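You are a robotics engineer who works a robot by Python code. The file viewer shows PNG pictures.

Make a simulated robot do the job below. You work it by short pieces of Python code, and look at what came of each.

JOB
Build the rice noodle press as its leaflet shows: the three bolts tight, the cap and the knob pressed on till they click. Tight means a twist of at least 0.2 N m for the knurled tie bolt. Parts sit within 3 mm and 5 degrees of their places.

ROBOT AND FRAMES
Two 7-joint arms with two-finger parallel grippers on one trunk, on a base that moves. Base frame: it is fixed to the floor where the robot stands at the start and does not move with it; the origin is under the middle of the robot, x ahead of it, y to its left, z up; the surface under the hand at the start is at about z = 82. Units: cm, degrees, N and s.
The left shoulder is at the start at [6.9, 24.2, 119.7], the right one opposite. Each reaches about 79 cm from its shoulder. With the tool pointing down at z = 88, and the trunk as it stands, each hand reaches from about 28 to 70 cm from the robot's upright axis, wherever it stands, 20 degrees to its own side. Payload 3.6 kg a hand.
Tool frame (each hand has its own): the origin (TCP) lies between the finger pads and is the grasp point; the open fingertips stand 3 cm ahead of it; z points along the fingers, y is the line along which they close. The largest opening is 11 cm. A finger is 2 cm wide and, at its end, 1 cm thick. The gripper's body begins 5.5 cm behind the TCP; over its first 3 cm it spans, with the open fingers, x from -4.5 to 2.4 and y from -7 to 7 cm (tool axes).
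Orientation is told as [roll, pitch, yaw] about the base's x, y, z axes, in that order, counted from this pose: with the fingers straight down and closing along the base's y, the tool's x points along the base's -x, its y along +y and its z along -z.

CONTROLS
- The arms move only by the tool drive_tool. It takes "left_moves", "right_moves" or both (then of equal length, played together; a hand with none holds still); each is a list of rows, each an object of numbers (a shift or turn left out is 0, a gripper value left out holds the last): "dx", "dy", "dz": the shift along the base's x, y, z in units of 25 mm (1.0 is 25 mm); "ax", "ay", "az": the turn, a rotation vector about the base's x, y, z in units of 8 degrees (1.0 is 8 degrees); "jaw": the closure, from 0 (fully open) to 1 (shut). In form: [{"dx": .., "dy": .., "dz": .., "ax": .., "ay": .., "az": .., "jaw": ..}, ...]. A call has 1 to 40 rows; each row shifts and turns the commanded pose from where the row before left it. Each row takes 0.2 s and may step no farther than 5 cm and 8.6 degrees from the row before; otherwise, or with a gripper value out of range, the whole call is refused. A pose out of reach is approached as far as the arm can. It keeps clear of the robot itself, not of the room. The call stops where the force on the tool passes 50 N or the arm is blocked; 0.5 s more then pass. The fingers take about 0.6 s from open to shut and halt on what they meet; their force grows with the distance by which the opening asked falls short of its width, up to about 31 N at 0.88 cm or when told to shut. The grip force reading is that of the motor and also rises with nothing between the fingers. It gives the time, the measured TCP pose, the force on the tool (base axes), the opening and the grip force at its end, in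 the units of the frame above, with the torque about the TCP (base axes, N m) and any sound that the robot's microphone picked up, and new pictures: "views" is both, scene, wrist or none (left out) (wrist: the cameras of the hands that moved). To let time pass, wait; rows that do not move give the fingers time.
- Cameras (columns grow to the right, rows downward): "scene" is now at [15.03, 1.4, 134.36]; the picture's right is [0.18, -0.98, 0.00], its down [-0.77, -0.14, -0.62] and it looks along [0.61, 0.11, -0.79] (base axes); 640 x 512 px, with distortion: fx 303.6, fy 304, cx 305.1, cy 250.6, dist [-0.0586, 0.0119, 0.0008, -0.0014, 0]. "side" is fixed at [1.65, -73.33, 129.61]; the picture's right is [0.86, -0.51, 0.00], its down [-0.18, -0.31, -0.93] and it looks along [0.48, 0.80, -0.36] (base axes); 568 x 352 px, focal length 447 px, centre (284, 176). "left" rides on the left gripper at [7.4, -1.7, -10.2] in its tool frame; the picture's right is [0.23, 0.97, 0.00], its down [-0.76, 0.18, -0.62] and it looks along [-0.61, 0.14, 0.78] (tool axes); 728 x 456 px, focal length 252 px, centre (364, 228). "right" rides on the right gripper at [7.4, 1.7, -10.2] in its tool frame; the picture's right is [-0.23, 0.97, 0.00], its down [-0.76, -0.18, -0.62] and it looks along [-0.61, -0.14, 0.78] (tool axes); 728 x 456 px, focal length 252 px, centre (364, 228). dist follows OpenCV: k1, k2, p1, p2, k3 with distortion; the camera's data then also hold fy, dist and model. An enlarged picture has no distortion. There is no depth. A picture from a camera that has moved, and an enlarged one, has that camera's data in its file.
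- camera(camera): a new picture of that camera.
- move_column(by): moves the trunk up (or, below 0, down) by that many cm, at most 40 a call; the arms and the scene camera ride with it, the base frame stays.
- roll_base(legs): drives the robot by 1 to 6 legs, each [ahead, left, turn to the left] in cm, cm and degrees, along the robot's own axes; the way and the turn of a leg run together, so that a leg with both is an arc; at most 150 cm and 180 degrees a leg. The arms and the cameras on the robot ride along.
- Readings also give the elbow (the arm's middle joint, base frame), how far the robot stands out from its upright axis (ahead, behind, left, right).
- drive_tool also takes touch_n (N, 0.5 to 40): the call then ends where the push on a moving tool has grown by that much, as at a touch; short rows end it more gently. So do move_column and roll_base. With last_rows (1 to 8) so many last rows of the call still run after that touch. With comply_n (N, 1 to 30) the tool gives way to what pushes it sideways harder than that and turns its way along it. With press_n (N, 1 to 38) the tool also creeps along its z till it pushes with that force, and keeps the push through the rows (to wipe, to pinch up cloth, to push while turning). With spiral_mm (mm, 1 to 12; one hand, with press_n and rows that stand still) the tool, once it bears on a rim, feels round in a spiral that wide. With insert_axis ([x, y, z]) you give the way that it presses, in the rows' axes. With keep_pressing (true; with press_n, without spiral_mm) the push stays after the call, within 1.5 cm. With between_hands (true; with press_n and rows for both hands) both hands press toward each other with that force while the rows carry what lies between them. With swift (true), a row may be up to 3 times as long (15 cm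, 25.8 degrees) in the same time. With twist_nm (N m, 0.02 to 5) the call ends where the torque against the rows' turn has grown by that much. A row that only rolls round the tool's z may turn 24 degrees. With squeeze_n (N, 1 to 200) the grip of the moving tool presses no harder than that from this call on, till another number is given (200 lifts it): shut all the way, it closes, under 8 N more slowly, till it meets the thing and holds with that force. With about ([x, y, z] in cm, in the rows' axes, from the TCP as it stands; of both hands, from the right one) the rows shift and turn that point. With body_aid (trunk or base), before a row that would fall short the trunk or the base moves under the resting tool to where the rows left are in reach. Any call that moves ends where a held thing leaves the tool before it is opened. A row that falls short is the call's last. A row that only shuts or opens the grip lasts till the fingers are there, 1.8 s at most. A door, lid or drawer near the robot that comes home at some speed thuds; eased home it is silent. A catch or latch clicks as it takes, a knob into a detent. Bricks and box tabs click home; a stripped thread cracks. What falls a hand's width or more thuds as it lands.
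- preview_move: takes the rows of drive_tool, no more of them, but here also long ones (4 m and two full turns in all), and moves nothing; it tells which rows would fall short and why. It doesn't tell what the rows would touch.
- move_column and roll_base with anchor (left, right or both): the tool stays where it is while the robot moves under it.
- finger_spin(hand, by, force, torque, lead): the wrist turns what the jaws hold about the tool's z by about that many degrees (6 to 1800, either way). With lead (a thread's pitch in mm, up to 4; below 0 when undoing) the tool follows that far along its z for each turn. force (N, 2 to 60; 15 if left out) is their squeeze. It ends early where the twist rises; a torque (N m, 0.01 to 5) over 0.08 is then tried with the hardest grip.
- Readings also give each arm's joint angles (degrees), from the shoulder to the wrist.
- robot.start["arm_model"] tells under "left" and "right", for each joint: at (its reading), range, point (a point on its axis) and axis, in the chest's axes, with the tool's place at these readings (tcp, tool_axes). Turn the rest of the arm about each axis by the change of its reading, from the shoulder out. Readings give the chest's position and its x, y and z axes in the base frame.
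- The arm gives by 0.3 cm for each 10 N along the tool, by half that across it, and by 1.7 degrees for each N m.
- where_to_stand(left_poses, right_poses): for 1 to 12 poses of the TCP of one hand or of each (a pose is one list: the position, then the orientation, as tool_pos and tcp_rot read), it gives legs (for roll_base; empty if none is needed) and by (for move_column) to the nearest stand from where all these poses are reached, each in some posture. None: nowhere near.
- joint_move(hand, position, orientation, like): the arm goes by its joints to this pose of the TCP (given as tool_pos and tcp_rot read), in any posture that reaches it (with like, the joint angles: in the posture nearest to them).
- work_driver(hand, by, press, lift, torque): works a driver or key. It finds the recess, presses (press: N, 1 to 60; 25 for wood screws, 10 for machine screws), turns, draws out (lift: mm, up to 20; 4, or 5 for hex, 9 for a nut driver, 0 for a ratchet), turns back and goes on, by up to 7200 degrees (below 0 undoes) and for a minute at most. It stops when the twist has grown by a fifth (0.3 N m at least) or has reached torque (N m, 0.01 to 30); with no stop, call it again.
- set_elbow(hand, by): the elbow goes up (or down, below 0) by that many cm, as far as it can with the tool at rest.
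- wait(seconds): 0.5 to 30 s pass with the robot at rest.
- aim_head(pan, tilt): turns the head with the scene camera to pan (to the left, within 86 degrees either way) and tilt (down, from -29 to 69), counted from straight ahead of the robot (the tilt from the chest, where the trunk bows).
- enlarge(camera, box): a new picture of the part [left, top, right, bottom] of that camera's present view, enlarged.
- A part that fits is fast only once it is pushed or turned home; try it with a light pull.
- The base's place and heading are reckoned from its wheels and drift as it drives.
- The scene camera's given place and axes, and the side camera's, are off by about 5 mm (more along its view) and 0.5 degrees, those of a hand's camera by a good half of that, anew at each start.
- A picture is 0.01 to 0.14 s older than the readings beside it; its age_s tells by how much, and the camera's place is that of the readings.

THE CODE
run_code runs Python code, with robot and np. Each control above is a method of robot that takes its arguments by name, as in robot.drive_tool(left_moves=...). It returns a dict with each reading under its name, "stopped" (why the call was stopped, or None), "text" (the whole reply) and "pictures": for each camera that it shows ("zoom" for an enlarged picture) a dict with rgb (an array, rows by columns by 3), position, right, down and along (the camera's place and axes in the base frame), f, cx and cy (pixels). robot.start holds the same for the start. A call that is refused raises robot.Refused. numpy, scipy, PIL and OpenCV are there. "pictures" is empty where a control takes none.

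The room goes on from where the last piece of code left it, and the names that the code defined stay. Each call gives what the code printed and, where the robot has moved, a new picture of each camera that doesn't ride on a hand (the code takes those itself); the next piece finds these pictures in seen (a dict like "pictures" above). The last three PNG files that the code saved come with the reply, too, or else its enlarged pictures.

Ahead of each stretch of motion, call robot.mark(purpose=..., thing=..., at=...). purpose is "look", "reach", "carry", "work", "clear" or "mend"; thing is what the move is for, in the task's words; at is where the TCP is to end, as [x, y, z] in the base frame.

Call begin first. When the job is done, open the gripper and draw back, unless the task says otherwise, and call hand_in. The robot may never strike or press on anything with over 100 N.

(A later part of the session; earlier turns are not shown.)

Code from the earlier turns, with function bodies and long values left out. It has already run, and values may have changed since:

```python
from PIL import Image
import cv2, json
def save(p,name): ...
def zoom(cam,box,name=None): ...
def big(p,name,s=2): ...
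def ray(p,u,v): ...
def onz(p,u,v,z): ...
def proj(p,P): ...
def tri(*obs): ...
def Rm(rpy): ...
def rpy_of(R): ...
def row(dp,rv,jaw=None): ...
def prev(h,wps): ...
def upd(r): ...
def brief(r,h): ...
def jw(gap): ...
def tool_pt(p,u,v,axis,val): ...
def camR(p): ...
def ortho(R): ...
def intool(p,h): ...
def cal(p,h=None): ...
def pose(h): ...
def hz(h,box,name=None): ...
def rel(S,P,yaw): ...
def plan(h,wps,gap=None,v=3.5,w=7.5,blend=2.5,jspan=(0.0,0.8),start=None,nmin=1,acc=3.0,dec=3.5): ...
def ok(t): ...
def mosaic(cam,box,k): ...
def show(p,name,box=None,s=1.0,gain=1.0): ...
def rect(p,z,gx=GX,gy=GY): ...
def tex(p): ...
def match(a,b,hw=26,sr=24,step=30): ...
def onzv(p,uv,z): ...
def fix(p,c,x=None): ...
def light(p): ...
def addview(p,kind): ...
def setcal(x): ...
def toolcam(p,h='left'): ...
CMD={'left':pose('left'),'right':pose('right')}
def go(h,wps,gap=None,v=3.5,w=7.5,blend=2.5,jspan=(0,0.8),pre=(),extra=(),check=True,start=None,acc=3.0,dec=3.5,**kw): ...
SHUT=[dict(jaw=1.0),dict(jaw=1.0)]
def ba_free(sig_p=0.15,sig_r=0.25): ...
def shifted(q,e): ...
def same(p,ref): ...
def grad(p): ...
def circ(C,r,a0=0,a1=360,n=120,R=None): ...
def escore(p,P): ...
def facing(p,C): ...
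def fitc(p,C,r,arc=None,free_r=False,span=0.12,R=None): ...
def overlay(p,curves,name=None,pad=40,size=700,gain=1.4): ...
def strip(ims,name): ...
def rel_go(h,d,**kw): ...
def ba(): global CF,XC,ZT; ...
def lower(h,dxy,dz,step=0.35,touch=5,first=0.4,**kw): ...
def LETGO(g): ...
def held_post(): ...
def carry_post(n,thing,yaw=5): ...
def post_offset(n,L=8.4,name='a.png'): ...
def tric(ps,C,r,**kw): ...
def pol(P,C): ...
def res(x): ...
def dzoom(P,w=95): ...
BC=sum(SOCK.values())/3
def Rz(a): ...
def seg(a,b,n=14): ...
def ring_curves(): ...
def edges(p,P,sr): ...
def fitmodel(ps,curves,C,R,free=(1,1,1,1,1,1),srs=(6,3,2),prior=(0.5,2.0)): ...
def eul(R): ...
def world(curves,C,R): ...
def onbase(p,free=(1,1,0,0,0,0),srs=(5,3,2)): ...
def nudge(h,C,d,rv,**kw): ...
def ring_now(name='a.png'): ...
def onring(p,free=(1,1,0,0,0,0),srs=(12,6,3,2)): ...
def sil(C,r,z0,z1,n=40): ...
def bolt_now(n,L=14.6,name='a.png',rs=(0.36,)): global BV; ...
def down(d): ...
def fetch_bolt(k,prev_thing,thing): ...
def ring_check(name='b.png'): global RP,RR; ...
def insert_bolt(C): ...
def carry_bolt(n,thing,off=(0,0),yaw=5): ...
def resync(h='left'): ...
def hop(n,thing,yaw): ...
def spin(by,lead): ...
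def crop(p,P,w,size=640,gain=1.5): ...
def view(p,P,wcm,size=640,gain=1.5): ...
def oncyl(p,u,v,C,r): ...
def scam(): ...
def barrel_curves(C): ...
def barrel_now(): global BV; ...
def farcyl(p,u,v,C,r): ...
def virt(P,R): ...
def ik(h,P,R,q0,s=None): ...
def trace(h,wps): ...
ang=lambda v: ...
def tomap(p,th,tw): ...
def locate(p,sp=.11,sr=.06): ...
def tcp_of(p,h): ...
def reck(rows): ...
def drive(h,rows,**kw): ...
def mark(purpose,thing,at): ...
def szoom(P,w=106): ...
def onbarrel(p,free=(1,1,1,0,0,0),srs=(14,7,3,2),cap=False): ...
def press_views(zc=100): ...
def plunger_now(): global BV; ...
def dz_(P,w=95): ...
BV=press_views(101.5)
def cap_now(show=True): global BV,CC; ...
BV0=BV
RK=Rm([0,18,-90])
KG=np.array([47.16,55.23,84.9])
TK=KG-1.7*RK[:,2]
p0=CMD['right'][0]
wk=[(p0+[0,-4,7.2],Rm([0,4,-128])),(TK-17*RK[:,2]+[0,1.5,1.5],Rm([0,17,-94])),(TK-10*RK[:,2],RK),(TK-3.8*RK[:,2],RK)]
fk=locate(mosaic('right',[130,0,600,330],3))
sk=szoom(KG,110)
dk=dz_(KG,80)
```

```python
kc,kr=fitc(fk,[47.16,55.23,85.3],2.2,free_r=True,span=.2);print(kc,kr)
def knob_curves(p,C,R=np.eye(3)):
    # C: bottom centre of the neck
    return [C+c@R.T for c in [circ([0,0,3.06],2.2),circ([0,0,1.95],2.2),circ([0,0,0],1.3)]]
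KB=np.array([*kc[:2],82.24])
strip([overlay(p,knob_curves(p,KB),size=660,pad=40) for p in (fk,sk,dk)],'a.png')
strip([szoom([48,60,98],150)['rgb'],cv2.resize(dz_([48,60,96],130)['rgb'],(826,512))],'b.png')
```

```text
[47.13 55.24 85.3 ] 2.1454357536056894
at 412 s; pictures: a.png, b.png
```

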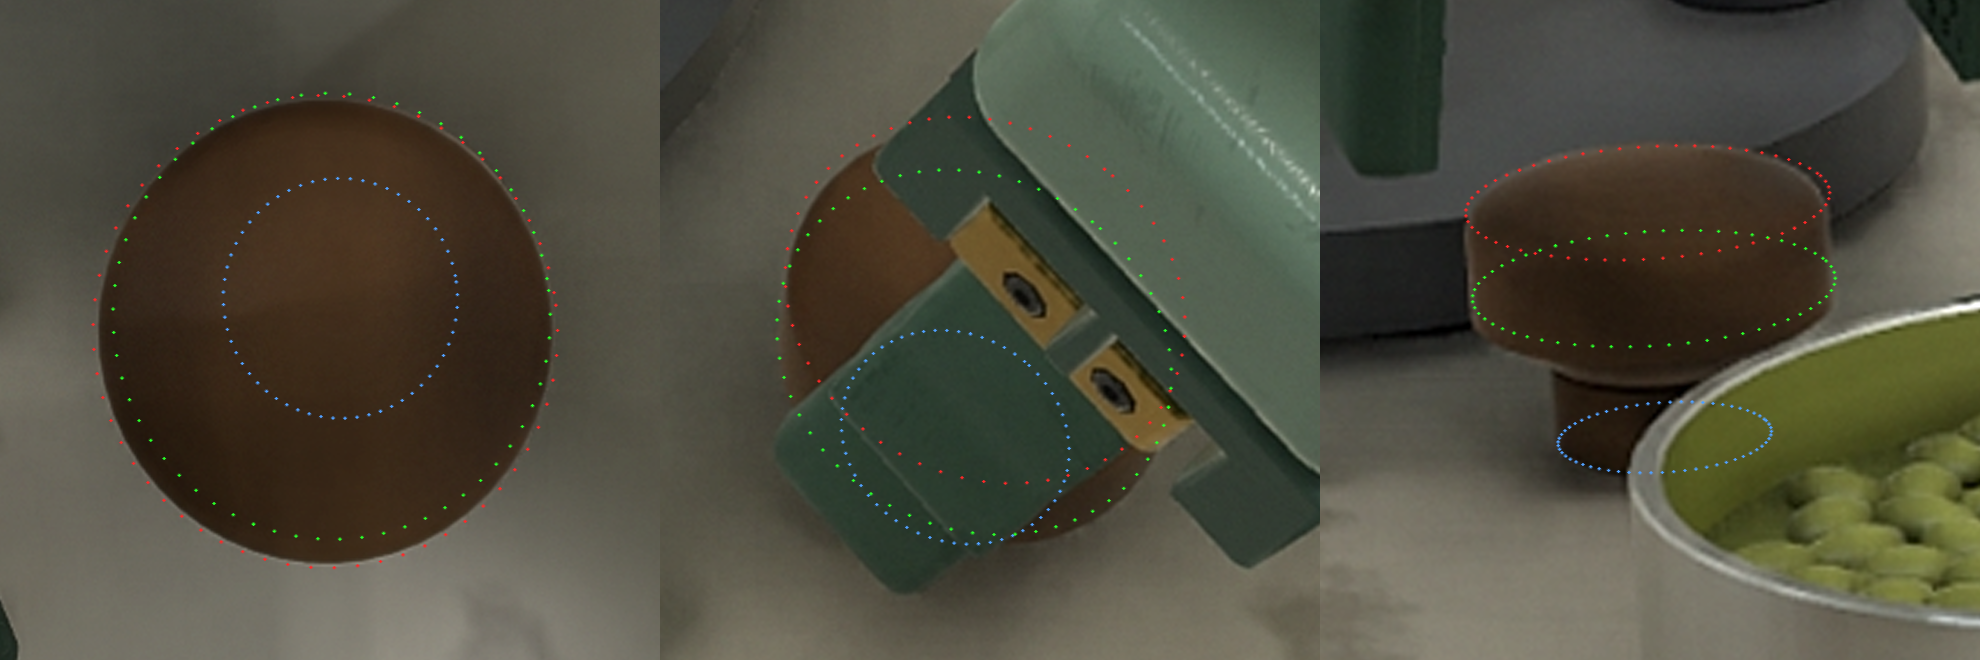

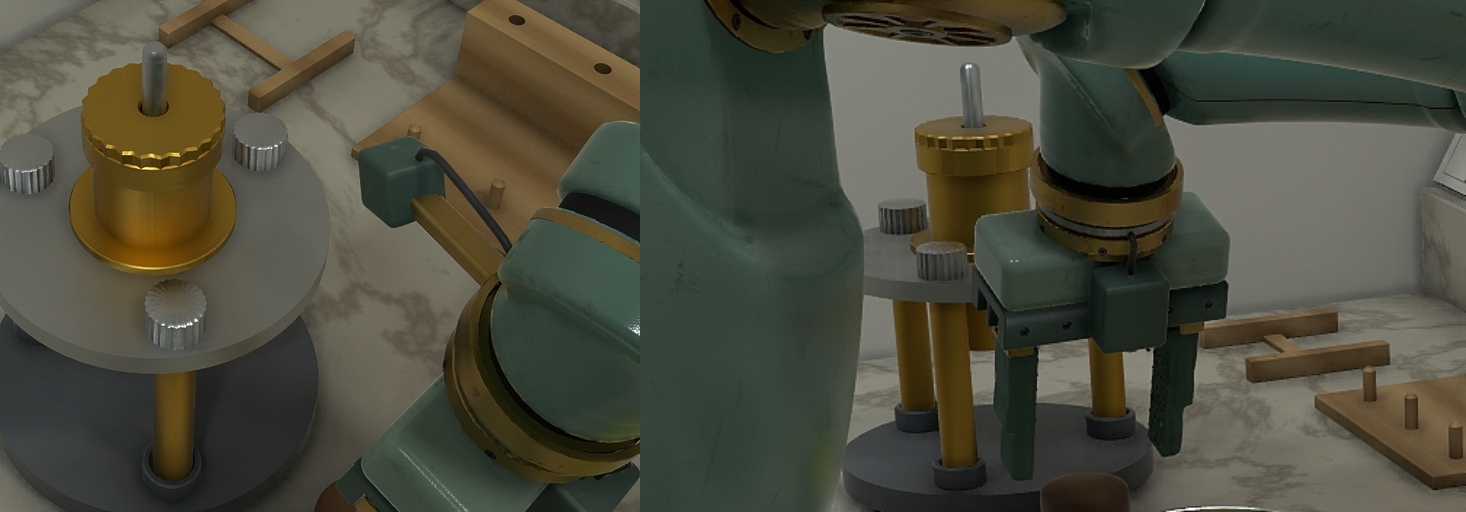

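```python
nudge('right',CMD['right'][0],[-0.1,1.33,-4.22],[0,0,0])
f=locate(mosaic('right',[130,0,600,330],3));kc,kr=fitc(f,[47.13,55.24,84.95],2.2,free_r=True,span=.2);print(f['tp'],kc,kr)
e=f['tR'].T@(np.array([*kc[:2],84.4])-f['tp']);print('in tool',e)
if abs(e[0])<.3 and abs(e[1])<.25 and abs(e[2]-1.5)<.35:
    drive('right',SHUT)
fg=locate(mosaic('right',[130,0,600,330],3));sg=szoom(KG,110);dg=dz_(KG,80);print(fg['tp'],rpy_of(fg['tR']))
kc,kr=fitc(fg,kc,2.2,free_r=True,span=.2);print(kc,kr)
def knob_curves(p,C,R=np.eye(3)):
    return [C+c@R.T for c in [circ([0,0,2.71],2.2),circ([0,0,1.5],2.2),circ([0,0,0],1.3)]]
KB=np.array([*kc[:2],82.24])
strip([overlay(p,knob_curves(p,KB),size=660,pad=70) for p in (fg,sg,dg)],'a.png')
```

```text
time_s: 413.0 | right_tool_pos: [47.13, 54.48, 85.49] | right_tcp_rot: [0.2, 17.7, -90.4] | right_force: [-0.1, -0.4, 0.2] | right_wrist_torque: [-0.03, -0.01, 0.01] | right_finger_gap: 6.52 | right_grasp_force: 0.0 | right_joint angles: [73.9, 37.9, -91.9, 111.4, -146.1, 78.8, 11.0] | right_elbow: [58.9, 22.82, 109.17] | right joints allow a turn about the tool's z of: [180.0, -230.0]
  tcp [47.08 54.7  85.72] [  0.19  17.85 -89.87] err [ 0.02 -0.16 -0.19] [-0.15 -0.18  0.07]
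  locate 68 [ 0.05  0.    0.26  0.01 -0.01 -0.09] 0.005413381542659579
[47.13 54.7  85.98] [47.1  55.15 84.95] 2.2057670366586044
in tool [-0.06 -0.04  1.64]
time_s: 414.5 | right_tool_pos: [47.17, 54.46, 85.54] | right_tcp_rot: [0.2, 17.7, -90.4] | right_force: [-0.2, -0.7, 3.7] | right_mean force: [-0.08, -0.18, 0.93] | right_wrist_torque: [-0.07, 0.01, 0.04] | right_finger_gap: 4.22 | right_grasp_force: 30.4 | right_joint angles: [73.9, 38.0, -91.8, 111.4, -146.0, 78.8, 10.9] | right_elbow: [58.94, 22.87, 109.01] | right joints allow a turn about the tool's z of: [180.0, -230.0]
  tcp [46.95 54.7  86.02] [  0.26  17.77 -89.94] err [-0.11 -0.16  0.11] [-0.23 -0.24 -0.02]
  locate 75 [ 0.21 -0.01  0.01  0.02  0.01 -0.02] 0.00399470271495872
[47.16 54.7  86.03] [  0.25  17.79 -89.96]
[47.12 55.12 84.95] 2.208721859384336
at 415 s; pictures: scene, side, a.png
```

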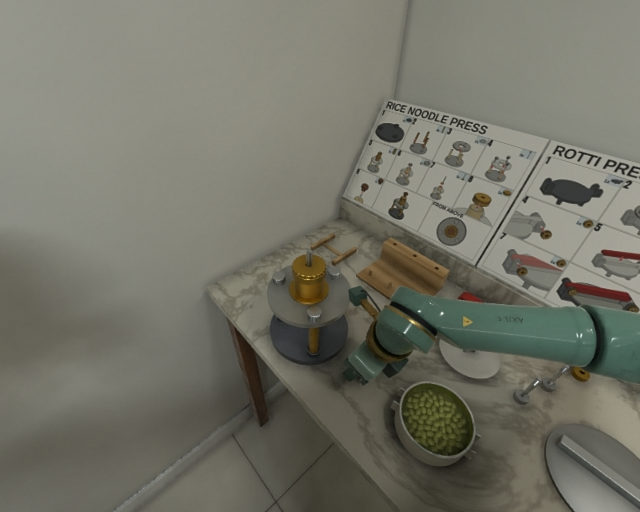

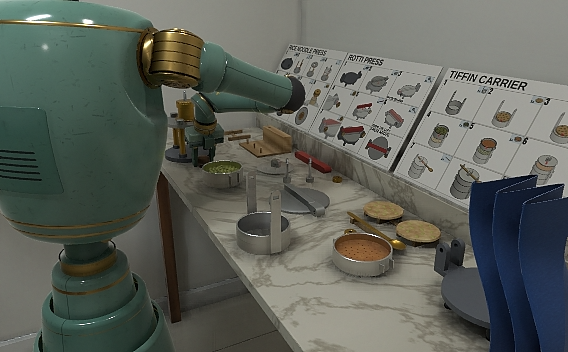

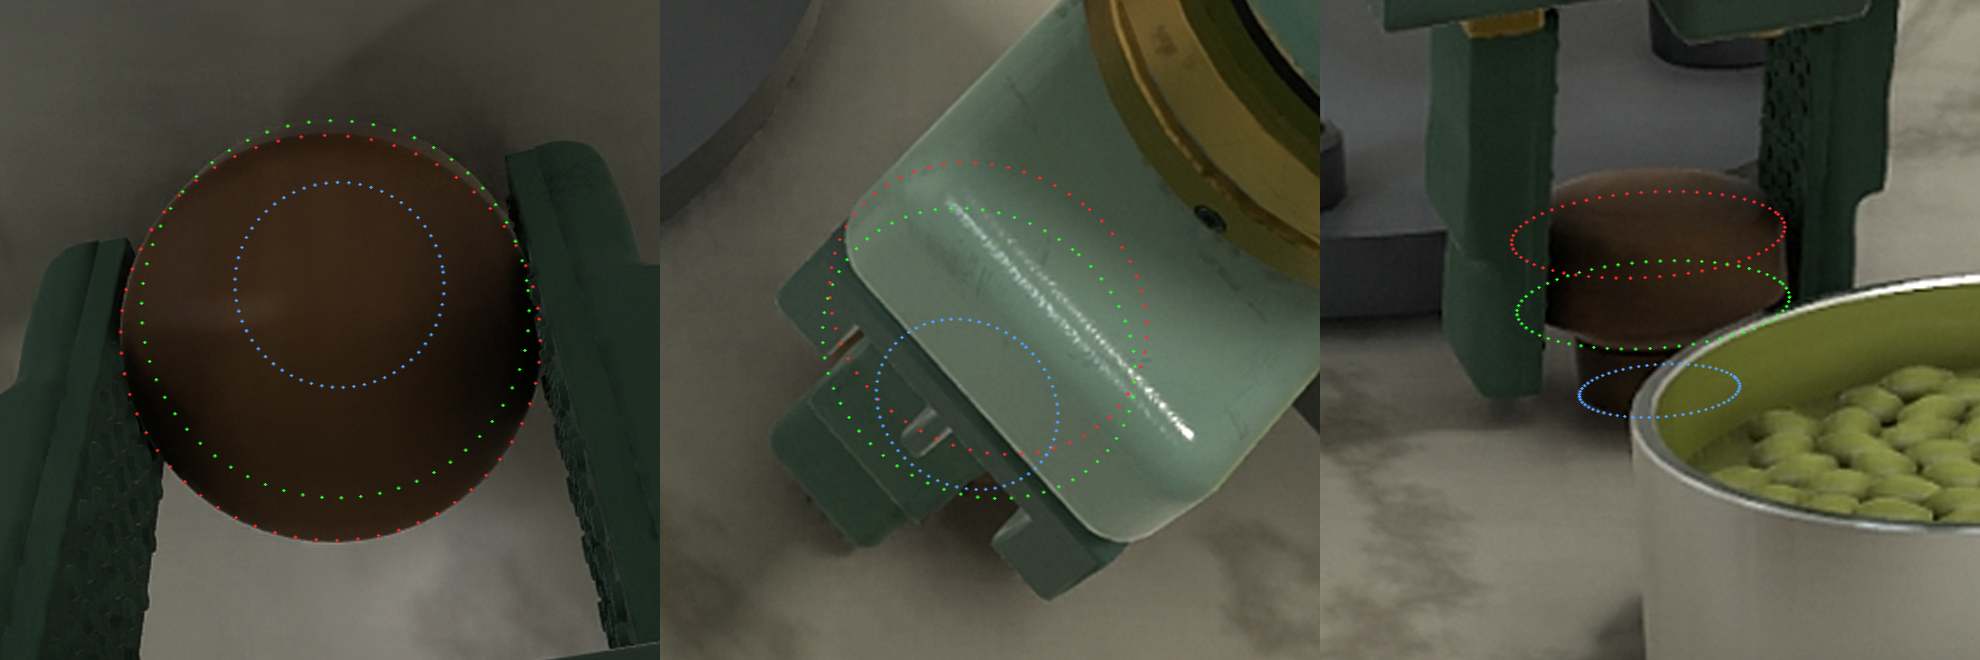

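```python
KD=fg['tR'].T@(np.array([47.12,55.14,82.24])-fg['tp']);KR=fg['tR'].T.copy();FG=fg
s2=onbarrel(szoom([*BC[:2],99.5],125),free=(1,1,0,0,0,0),srs=(8,5,3,2),cap=True);d2=dz_([*BC[:2],101])
RT=np.array([47.13,68.19,104.25])
RT,_=fitmodel([s2,d2],lambda p:sil(RT,.5,-2.5,-.5,30)(p),RT,np.eye(3),free=(1,1,0,0,0,0),srs=(5,3,2),prior=(.08,2));print('rod top',RT)
strip([overlay(p,[circ(RT,.35),circ([*RT[:2],101.05],.64)]+[RT+c for c in sil(RT,.5,-3,-.3,20)(p)],size=700,pad=50) for p in (s2,d2)],'b.png')
RPK=Rz(-15)@CMD['right'][1] if np.allclose(Rz(90)@[1,0,0],[0,1,0]) else None
Rtrue=Rz(-15)@fg['tR'];T=RT+[0,0,.5]-Rtrue@KD;print(T)
T=T+[-0.15,0.12,0]
mark('carry','knob',T-[0,0,2.3])
p0=CMD['right'][0]
go('right',[(p0+[0,-0.6,7],None),([47.1,57,104],Rz(-7)@CMD['right'][1]),([47.0,62.5,110.8],RPK),([*T[:2],110.8],RPK),(T,RPK)],acc=4,blend=1.8)
def knob_now():
    global BV,KC
    f=onbarrel(mosaic('right',[130,0,600,330],3),cap=True);s=onbarrel(szoom([*BC[:2],101],140),free=(1,1,0,0,0,0),srs=(8,5,3,2),cap=True);d=dz_([*BC[:2],102]);BV=(f,s,d)
    KC=f['tp']+f['tR']@KD;R=f['tR']@KR;print('knob bottom',KC,'to rod',RT-KC,'tilt',np.degrees(R[:2,2]),'tcp',f['tp'])
    strip([overlay(p,knob_curves(p,KC,R)+[circ([47.08,68.21,100.97],2.95)],size=660,pad=30) for p in BV],'a.png')
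knob_now()
```

```text
fit n 190 med 0.23
  shift [0.   0.03 0.  ]
  fit n 124 med 0.24
rod top [ 47.13  68.23 104.25]
[ 47.06  67.79 108.54]
time_s: 418.0 | right_tool_pos: [47.23, 67.77, 108.05] | right_tcp_rot: [0.1, 18.0, -105.3] | right_force: [0.4, -0.4, -0.4] | right_wrist_torque: [0.0, 0.01, 0.0] | right_finger_gap: 4.22 | right_grasp_force: 31.4 | right_joint angles: [101.1, 15.9, -82.8, 87.9, -131.1, 102.4, 10.1] | right_elbow: [55.84, 35.28, 121.92] | right joints allow a turn about the tool's z of: [180.0, -190.0]
  tcp [ 46.76  67.95 108.4 ] [   0.19   17.83 -104.86] err [-0.15  0.04 -0.15] [-0.21 -0.13  0.08]
  fit n 185 med 0.02
  shift [ 0.31 -0.04 -0.09]
  fit n 181 med 0.24
  shift [0.   0.03 0.  ]
knob bottom [ 47.15  68.35 104.51] to rod [-0.01 -0.12 -0.26] tilt [ 0.05 -0.05] tcp [ 47.08  67.91 108.31]
at 418 s; pictures: scene, side, b.png, a.png
```

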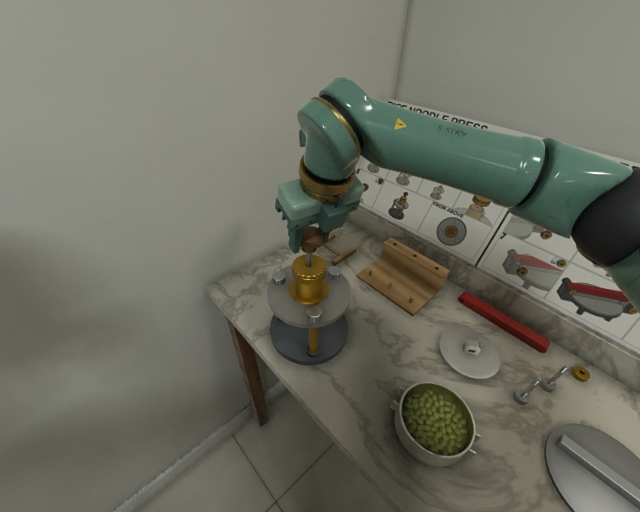

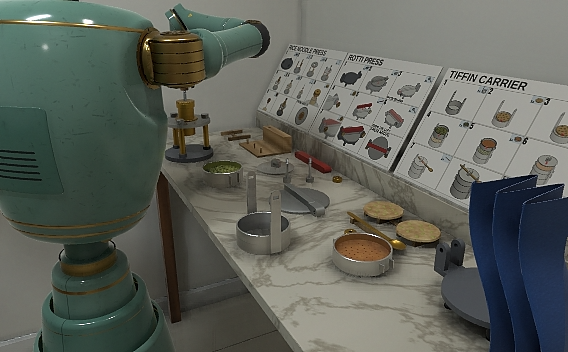

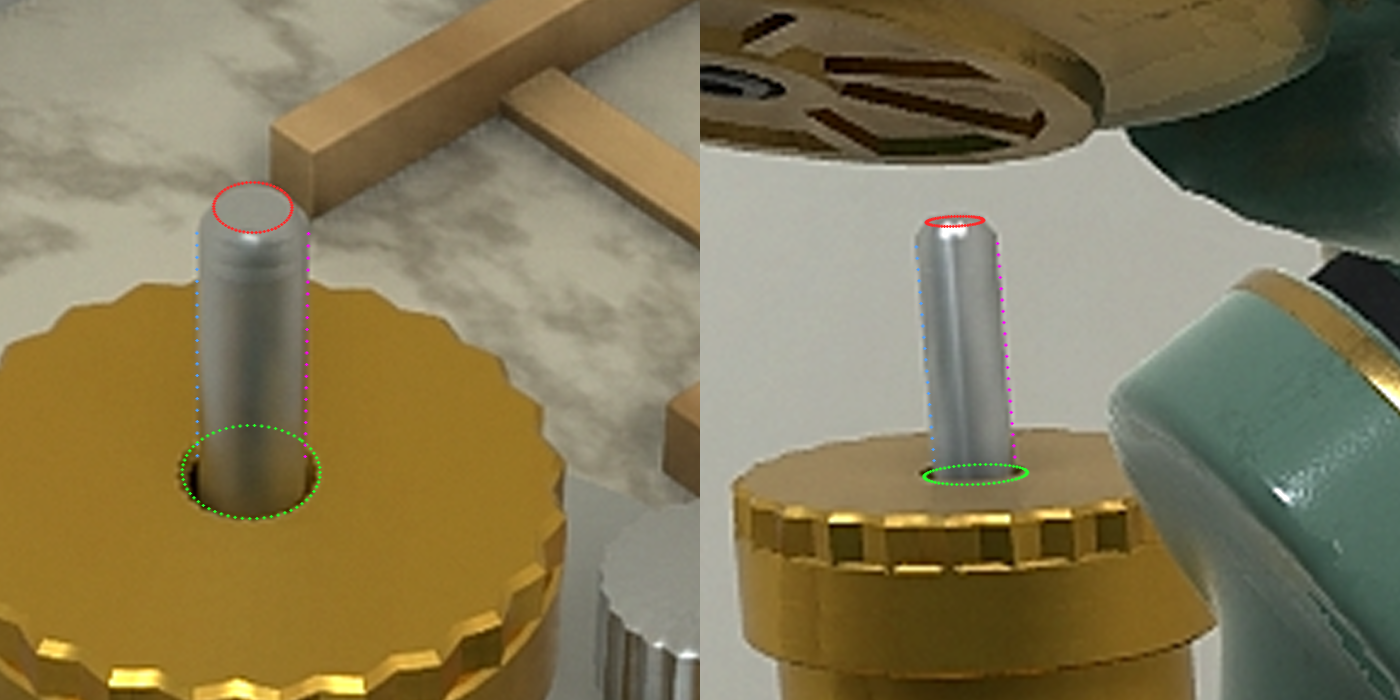

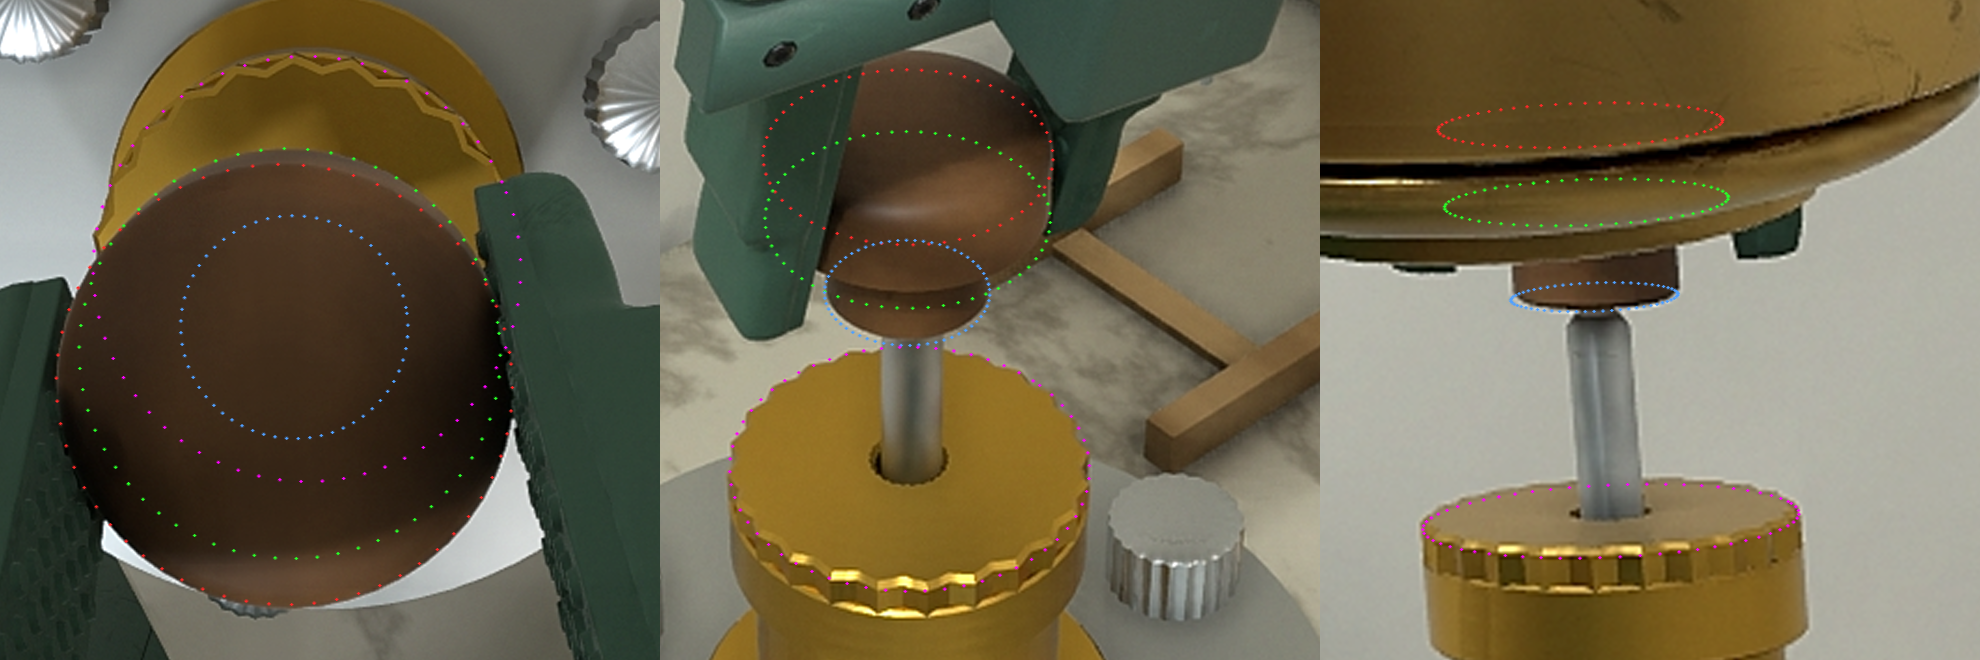

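```python
r=drive('right',[row([-0.01,-0.08,-0.1],[0,0,0]),down(.15),down(.15)]+[down(.2)]*11,touch_n=5)
knob_now()
```

```text
time_s: 420.7 | right_tool_pos: [47.25, 67.52, 106.71] | right_tcp_rot: [0.0, 17.9, -105.3] | right_force: [-2.3, 0.2, -1.7] | right_wrist_torque: [-0.03, 0.11, -0.03] | right_finger_gap: 4.22 | right_grasp_force: 31.4 | right_joint angles: [99.6, 16.3, -83.4, 88.6, -131.8, 101.2, 11.0] | right_elbow: [55.98, 35.02, 121.13] | right joints allow a turn about the tool's z of: [180.0, -190.0] | heard: snap | stopped in row 11 (right hand): the force on the tool changed by as much as was asked; the commanded pose now lies on the row's line, as far along as the tool got
  tcp [ 46.83  67.89 106.81] [   0.02   17.74 -104.85] err [-0.07  0.06  0.  ] [-0.26  0.05  0.14]
  fit n 189 med 0.02
  shift [ 0.23 -0.15  0.09]
  fit n 177 med 0.24
  shift [-0.    0.03  0.  ]
knob bottom [ 47.12  68.18 103.11] to rod [0.02 0.05 1.14] tilt [ 0.22 -0.01] tcp [ 47.06  67.75 106.9 ]
at 421 s; pictures: scene, side, a.png
```

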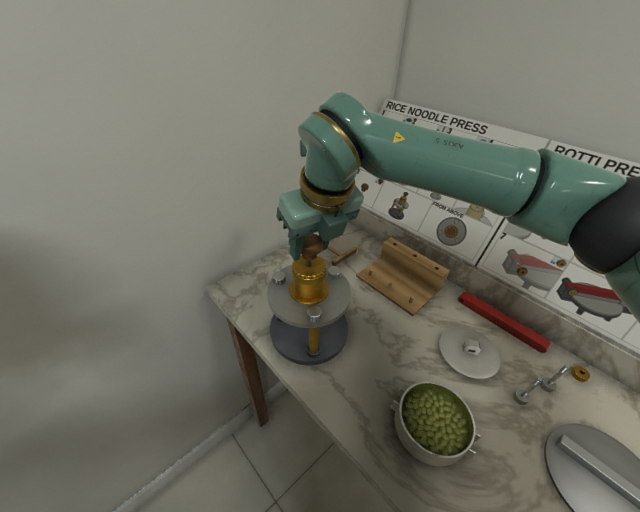

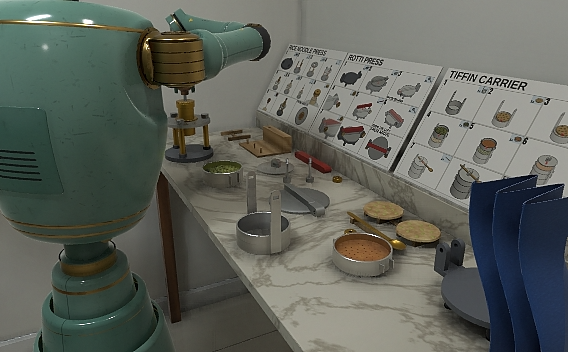

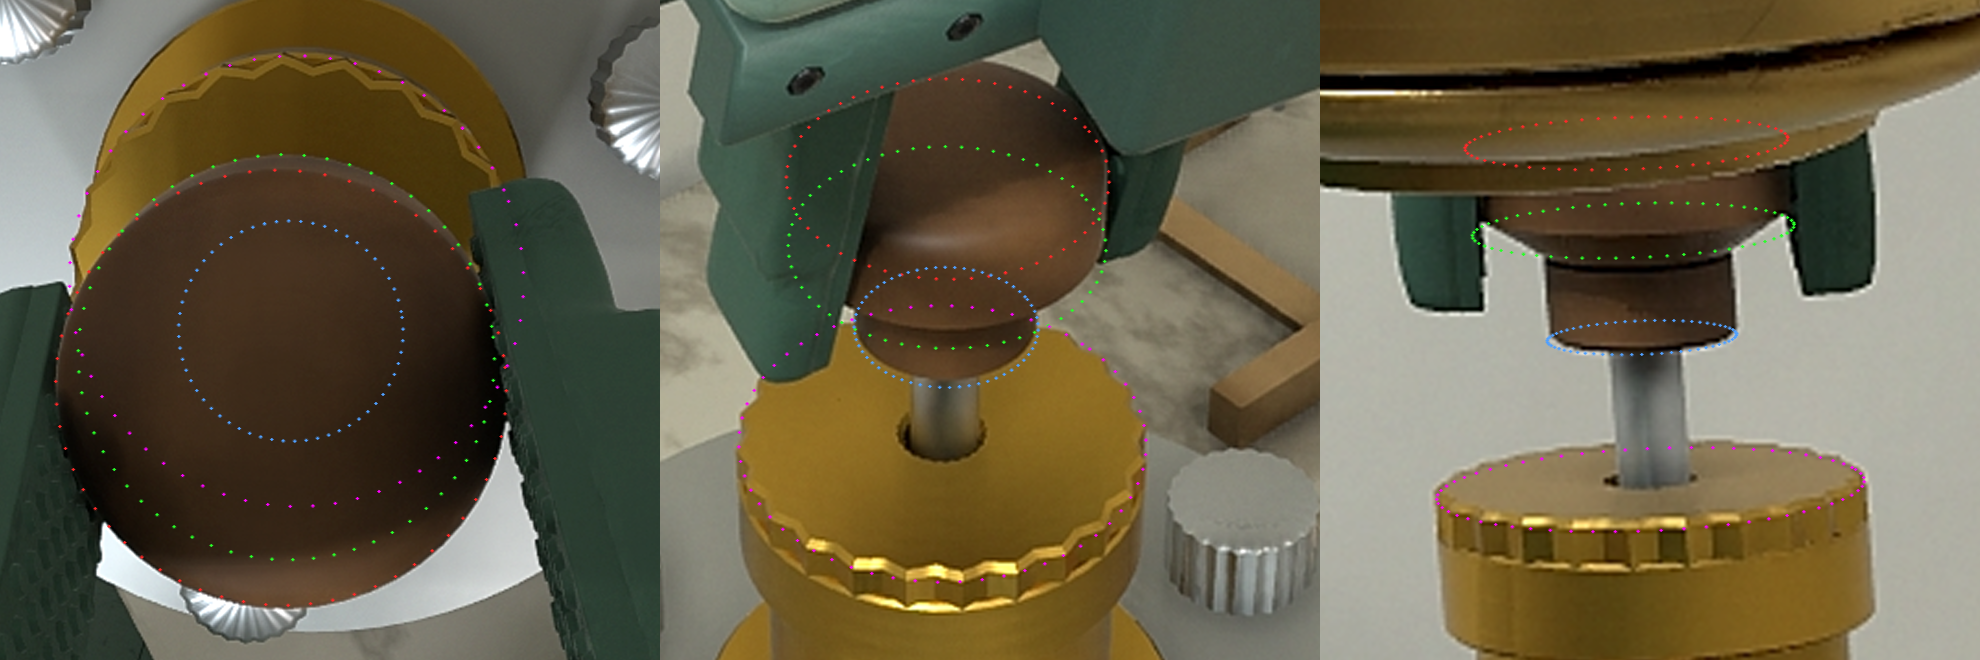

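```python
mark('work','knob',[47.06,67.75,106.8])
r=drive('right',[down(.13)]*6,touch_n=17)
knob_now()
```

```text
time_s: 422.3 | right_tool_pos: [47.14, 67.48, 106.64] | right_tcp_rot: [0.2, 18.3, -105.5] | right_force: [-1.5, 0.1, 14.4] | right_wrist_torque: [-0.02, 0.05, -0.06] | right_finger_gap: 4.22 | right_grasp_force: 31.2 | right_joint angles: [99.4, 16.5, -83.3, 89.1, -132.2, 100.8, 11.4] | right_elbow: [55.77, 35.08, 121.02] | right joints allow a turn about the tool's z of: [180.0, -190.0]
  tcp [ 46.74  67.73 106.89] [   0.23   18.34 -104.76] err [-0.16 -0.11  0.86] [ 0.27 -0.3   0.16]
  fit n 191 med 0.02
  shift [ 0.24 -0.04 -0.01]
  fit n 181 med 0.27
  shift [-0.03 -0.    0.  ]
knob bottom [ 47.06  68.17 103.1 ] to rod [0.07 0.07 1.15] tilt [-0.13 -0.53] tcp [ 46.98  67.69 106.89]
at 422 s; pictures: scene, side, a.png
```

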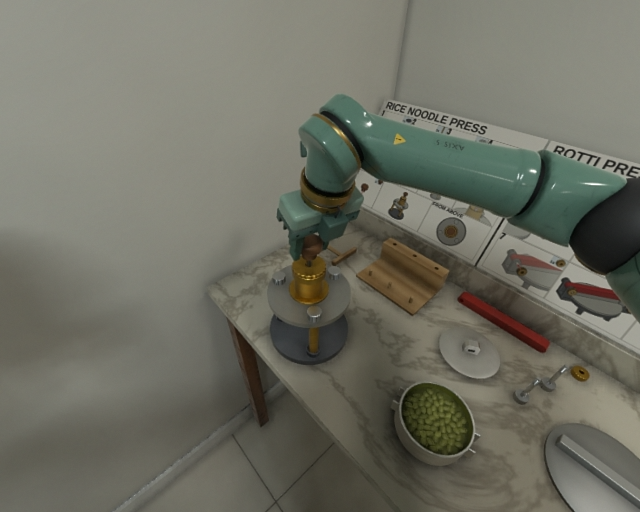

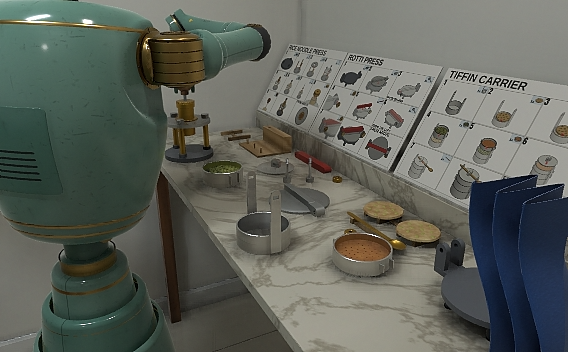

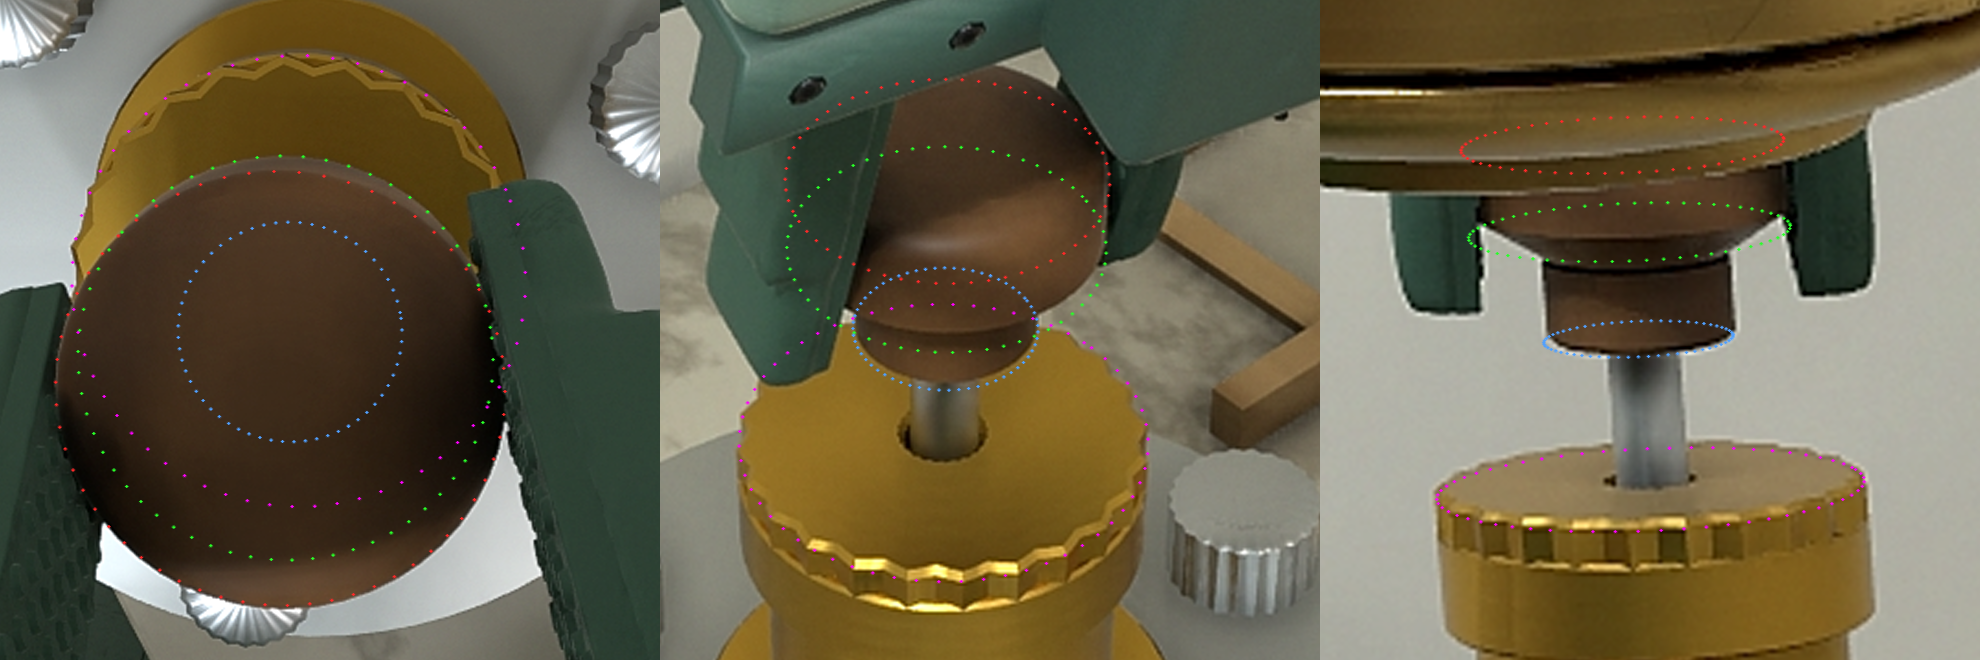

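```python
r=drive('right',[down(-.25),down(-.3),down(-.25),down(-.2),down(-.15),down(-.1),{},{},{},{}])
knob_now()
```

```text
time_s: 424.4 | right_tool_pos: [47.41, 67.49, 107.22] | right_tcp_rot: [0.1, 17.8, -105.5] | right_force: [-2.2, 0.1, -3.2] | right_mean force: [-1.13, -0.01, -2.99] | right_wrist_torque: [-0.01, 0.1, 0.02] | right_finger_gap: 4.22 | right_grasp_force: 31.0 | right_joint angles: [100.1, 16.3, -83.3, 88.5, -131.4, 101.5, 10.9] | right_elbow: [56.19, 35.23, 121.57] | right joints allow a turn about the tool's z of: [180.0, -190.0]
  tcp [ 46.82  67.79 107.31] [   0.06   17.78 -104.95] err [-0.08 -0.04  0.03] [-0.22 -0.    0.03]
  fit n 186 med 0.01
  shift [ 0.25 -0.04  0.01]
  fit n 181 med 0.2
  shift [-0.    0.04  0.  ]
knob bottom [ 47.14  68.2  103.52] to rod [-0.    0.04  0.73] tilt [ 0.17 -0.04] tcp [ 47.08  67.76 107.32]
at 424 s; pictures: scene, side, a.png
```

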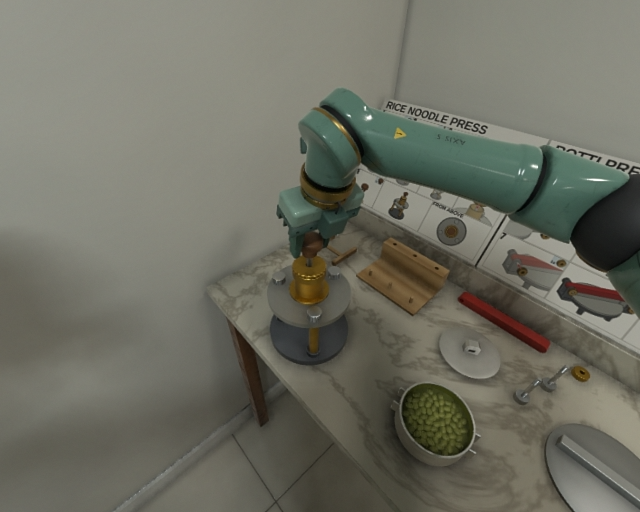

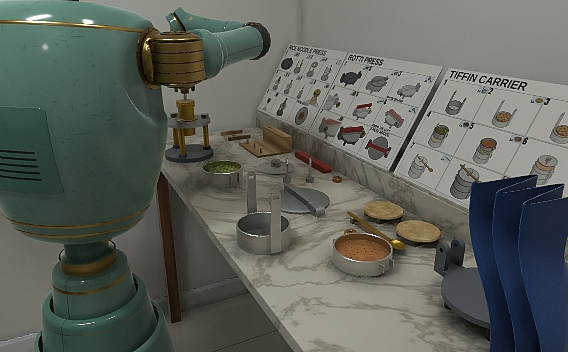

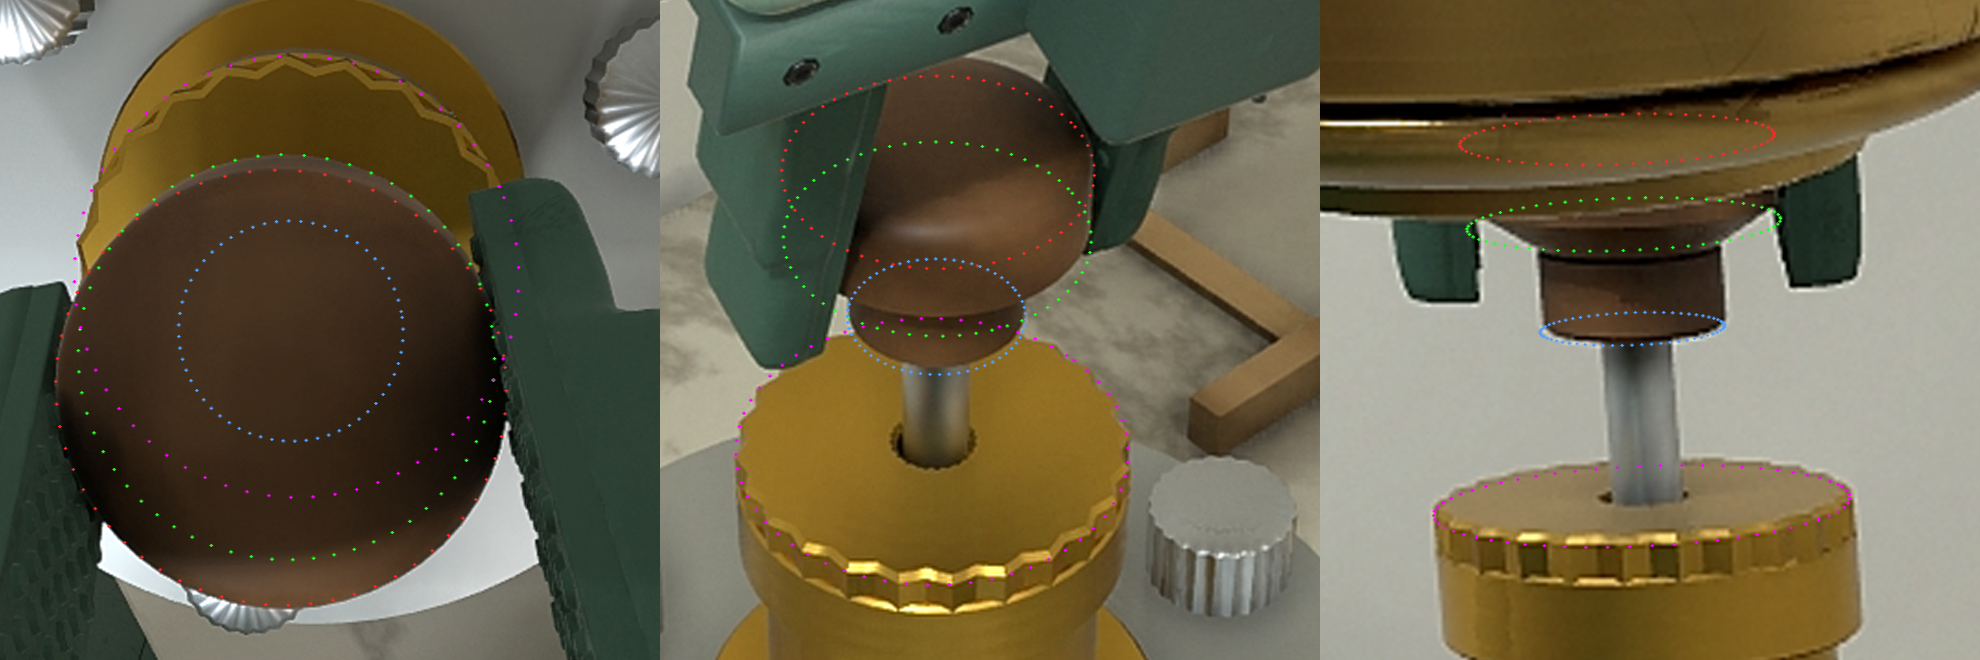

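```python
r=drive('right',[down(.2),down(.22),down(.18)])
p0,R0=CMD['right']
pe=np.array([52,52,117.])
mark('clear','knob',pe)
drive('right',LETGO(7.0))
go('right',[(p0-6*R0[:,2],None),(pe,None)],gap=9,jspan=(0.3,0.8))
s=onbarrel(szoom([*BC[:2],97],175),free=(1,1,0,0,0,0),srs=(8,5,3,2),cap=True);d=dz_([*BC[:2],94.5],150)
strip([view(s,[47.1,68.2,95.5],30,950)['rgb'],view(d,[47.1,68.2,94.5],30,950)['rgb']],'a.png')
lf=mosaic('scene',[335,90,555,265],6);print(lf['rgb'].shape)
Image.fromarray(np.clip(lf['rgb']*1.4,0,255).astype('uint8')).save('b.png')
```

```text
time_s: 425.2 | right_tool_pos: [47.11, 67.47, 106.6] | right_tcp_rot: [0.1, 18.0, -105.4] | right_force: [0.4, 1.4, -1.1] | right_wrist_torque: [0.06, 0.02, 0.0] | right_finger_gap: 4.22 | right_grasp_force: 30.7 | right_joint angles: [99.6, 16.6, -83.5, 89.1, -131.9, 101.0, 11.4] | right_elbow: [56.4, 35.1, 121.29] | right joints allow a turn about the tool's z of: [180.0, -190.0]
  tcp [ 46.75  67.74 106.85] [   0.17   18.04 -104.77] err [-0.15 -0.09  0.18] [-0.   -0.17  0.18]
time_s: 425.7 | right_tool_pos: [47.26, 67.46, 106.62] | right_tcp_rot: [0.1, 18.0, -105.4] | right_force: [-0.2, -0.2, 1.3] | right_mean force: [-0.46, 0.06, -0.18] | right_wrist_torque: [-0.02, -0.01, -0.01] | right_finger_gap: 7.01 | right_grasp_force: 0.0 | right_joint angles: [99.5, 16.5, -83.5, 89.0, -131.9, 100.8, 11.4] | right_elbow: [55.88, 34.92, 121.08] | right joints allow a turn about the tool's z of: [180.0, -190.0]
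  tcp [ 46.84  67.8  106.73] [   0.15   17.97 -104.9 ] err [-0.06 -0.03  0.05] [-0.07 -0.12  0.06]
time_s: 428.1 | right_tool_pos: [52.16, 51.6, 117.04] | right_tcp_rot: [-0.1, 18.2, -105.4] | right_force: [0.3, 0.1, 0.2] | right_wrist_torque: [0.01, 0.03, -0.01] | right_finger_gap: 9.02 | right_grasp_force: 0.1 | right_joint angles: [111.8, 44.5, -77.6, 113.2, -120.5, 112.9, 3.5] | right_elbow: [60.55, 20.1, 126.42] | right joints allow a turn about the tool's z of: [190.0, -180.0]
  tcp [ 51.88  51.77 117.24] [  -0.06   18.08 -104.82] err [-0.12 -0.23  0.24] [0.09 0.03 0.19]
  fit n 217 med 0.24
  shift [0.   0.03 0.  ]
(1067, 1339, 3)
at 428 s; pictures: scene, side, a.png, b.png
```

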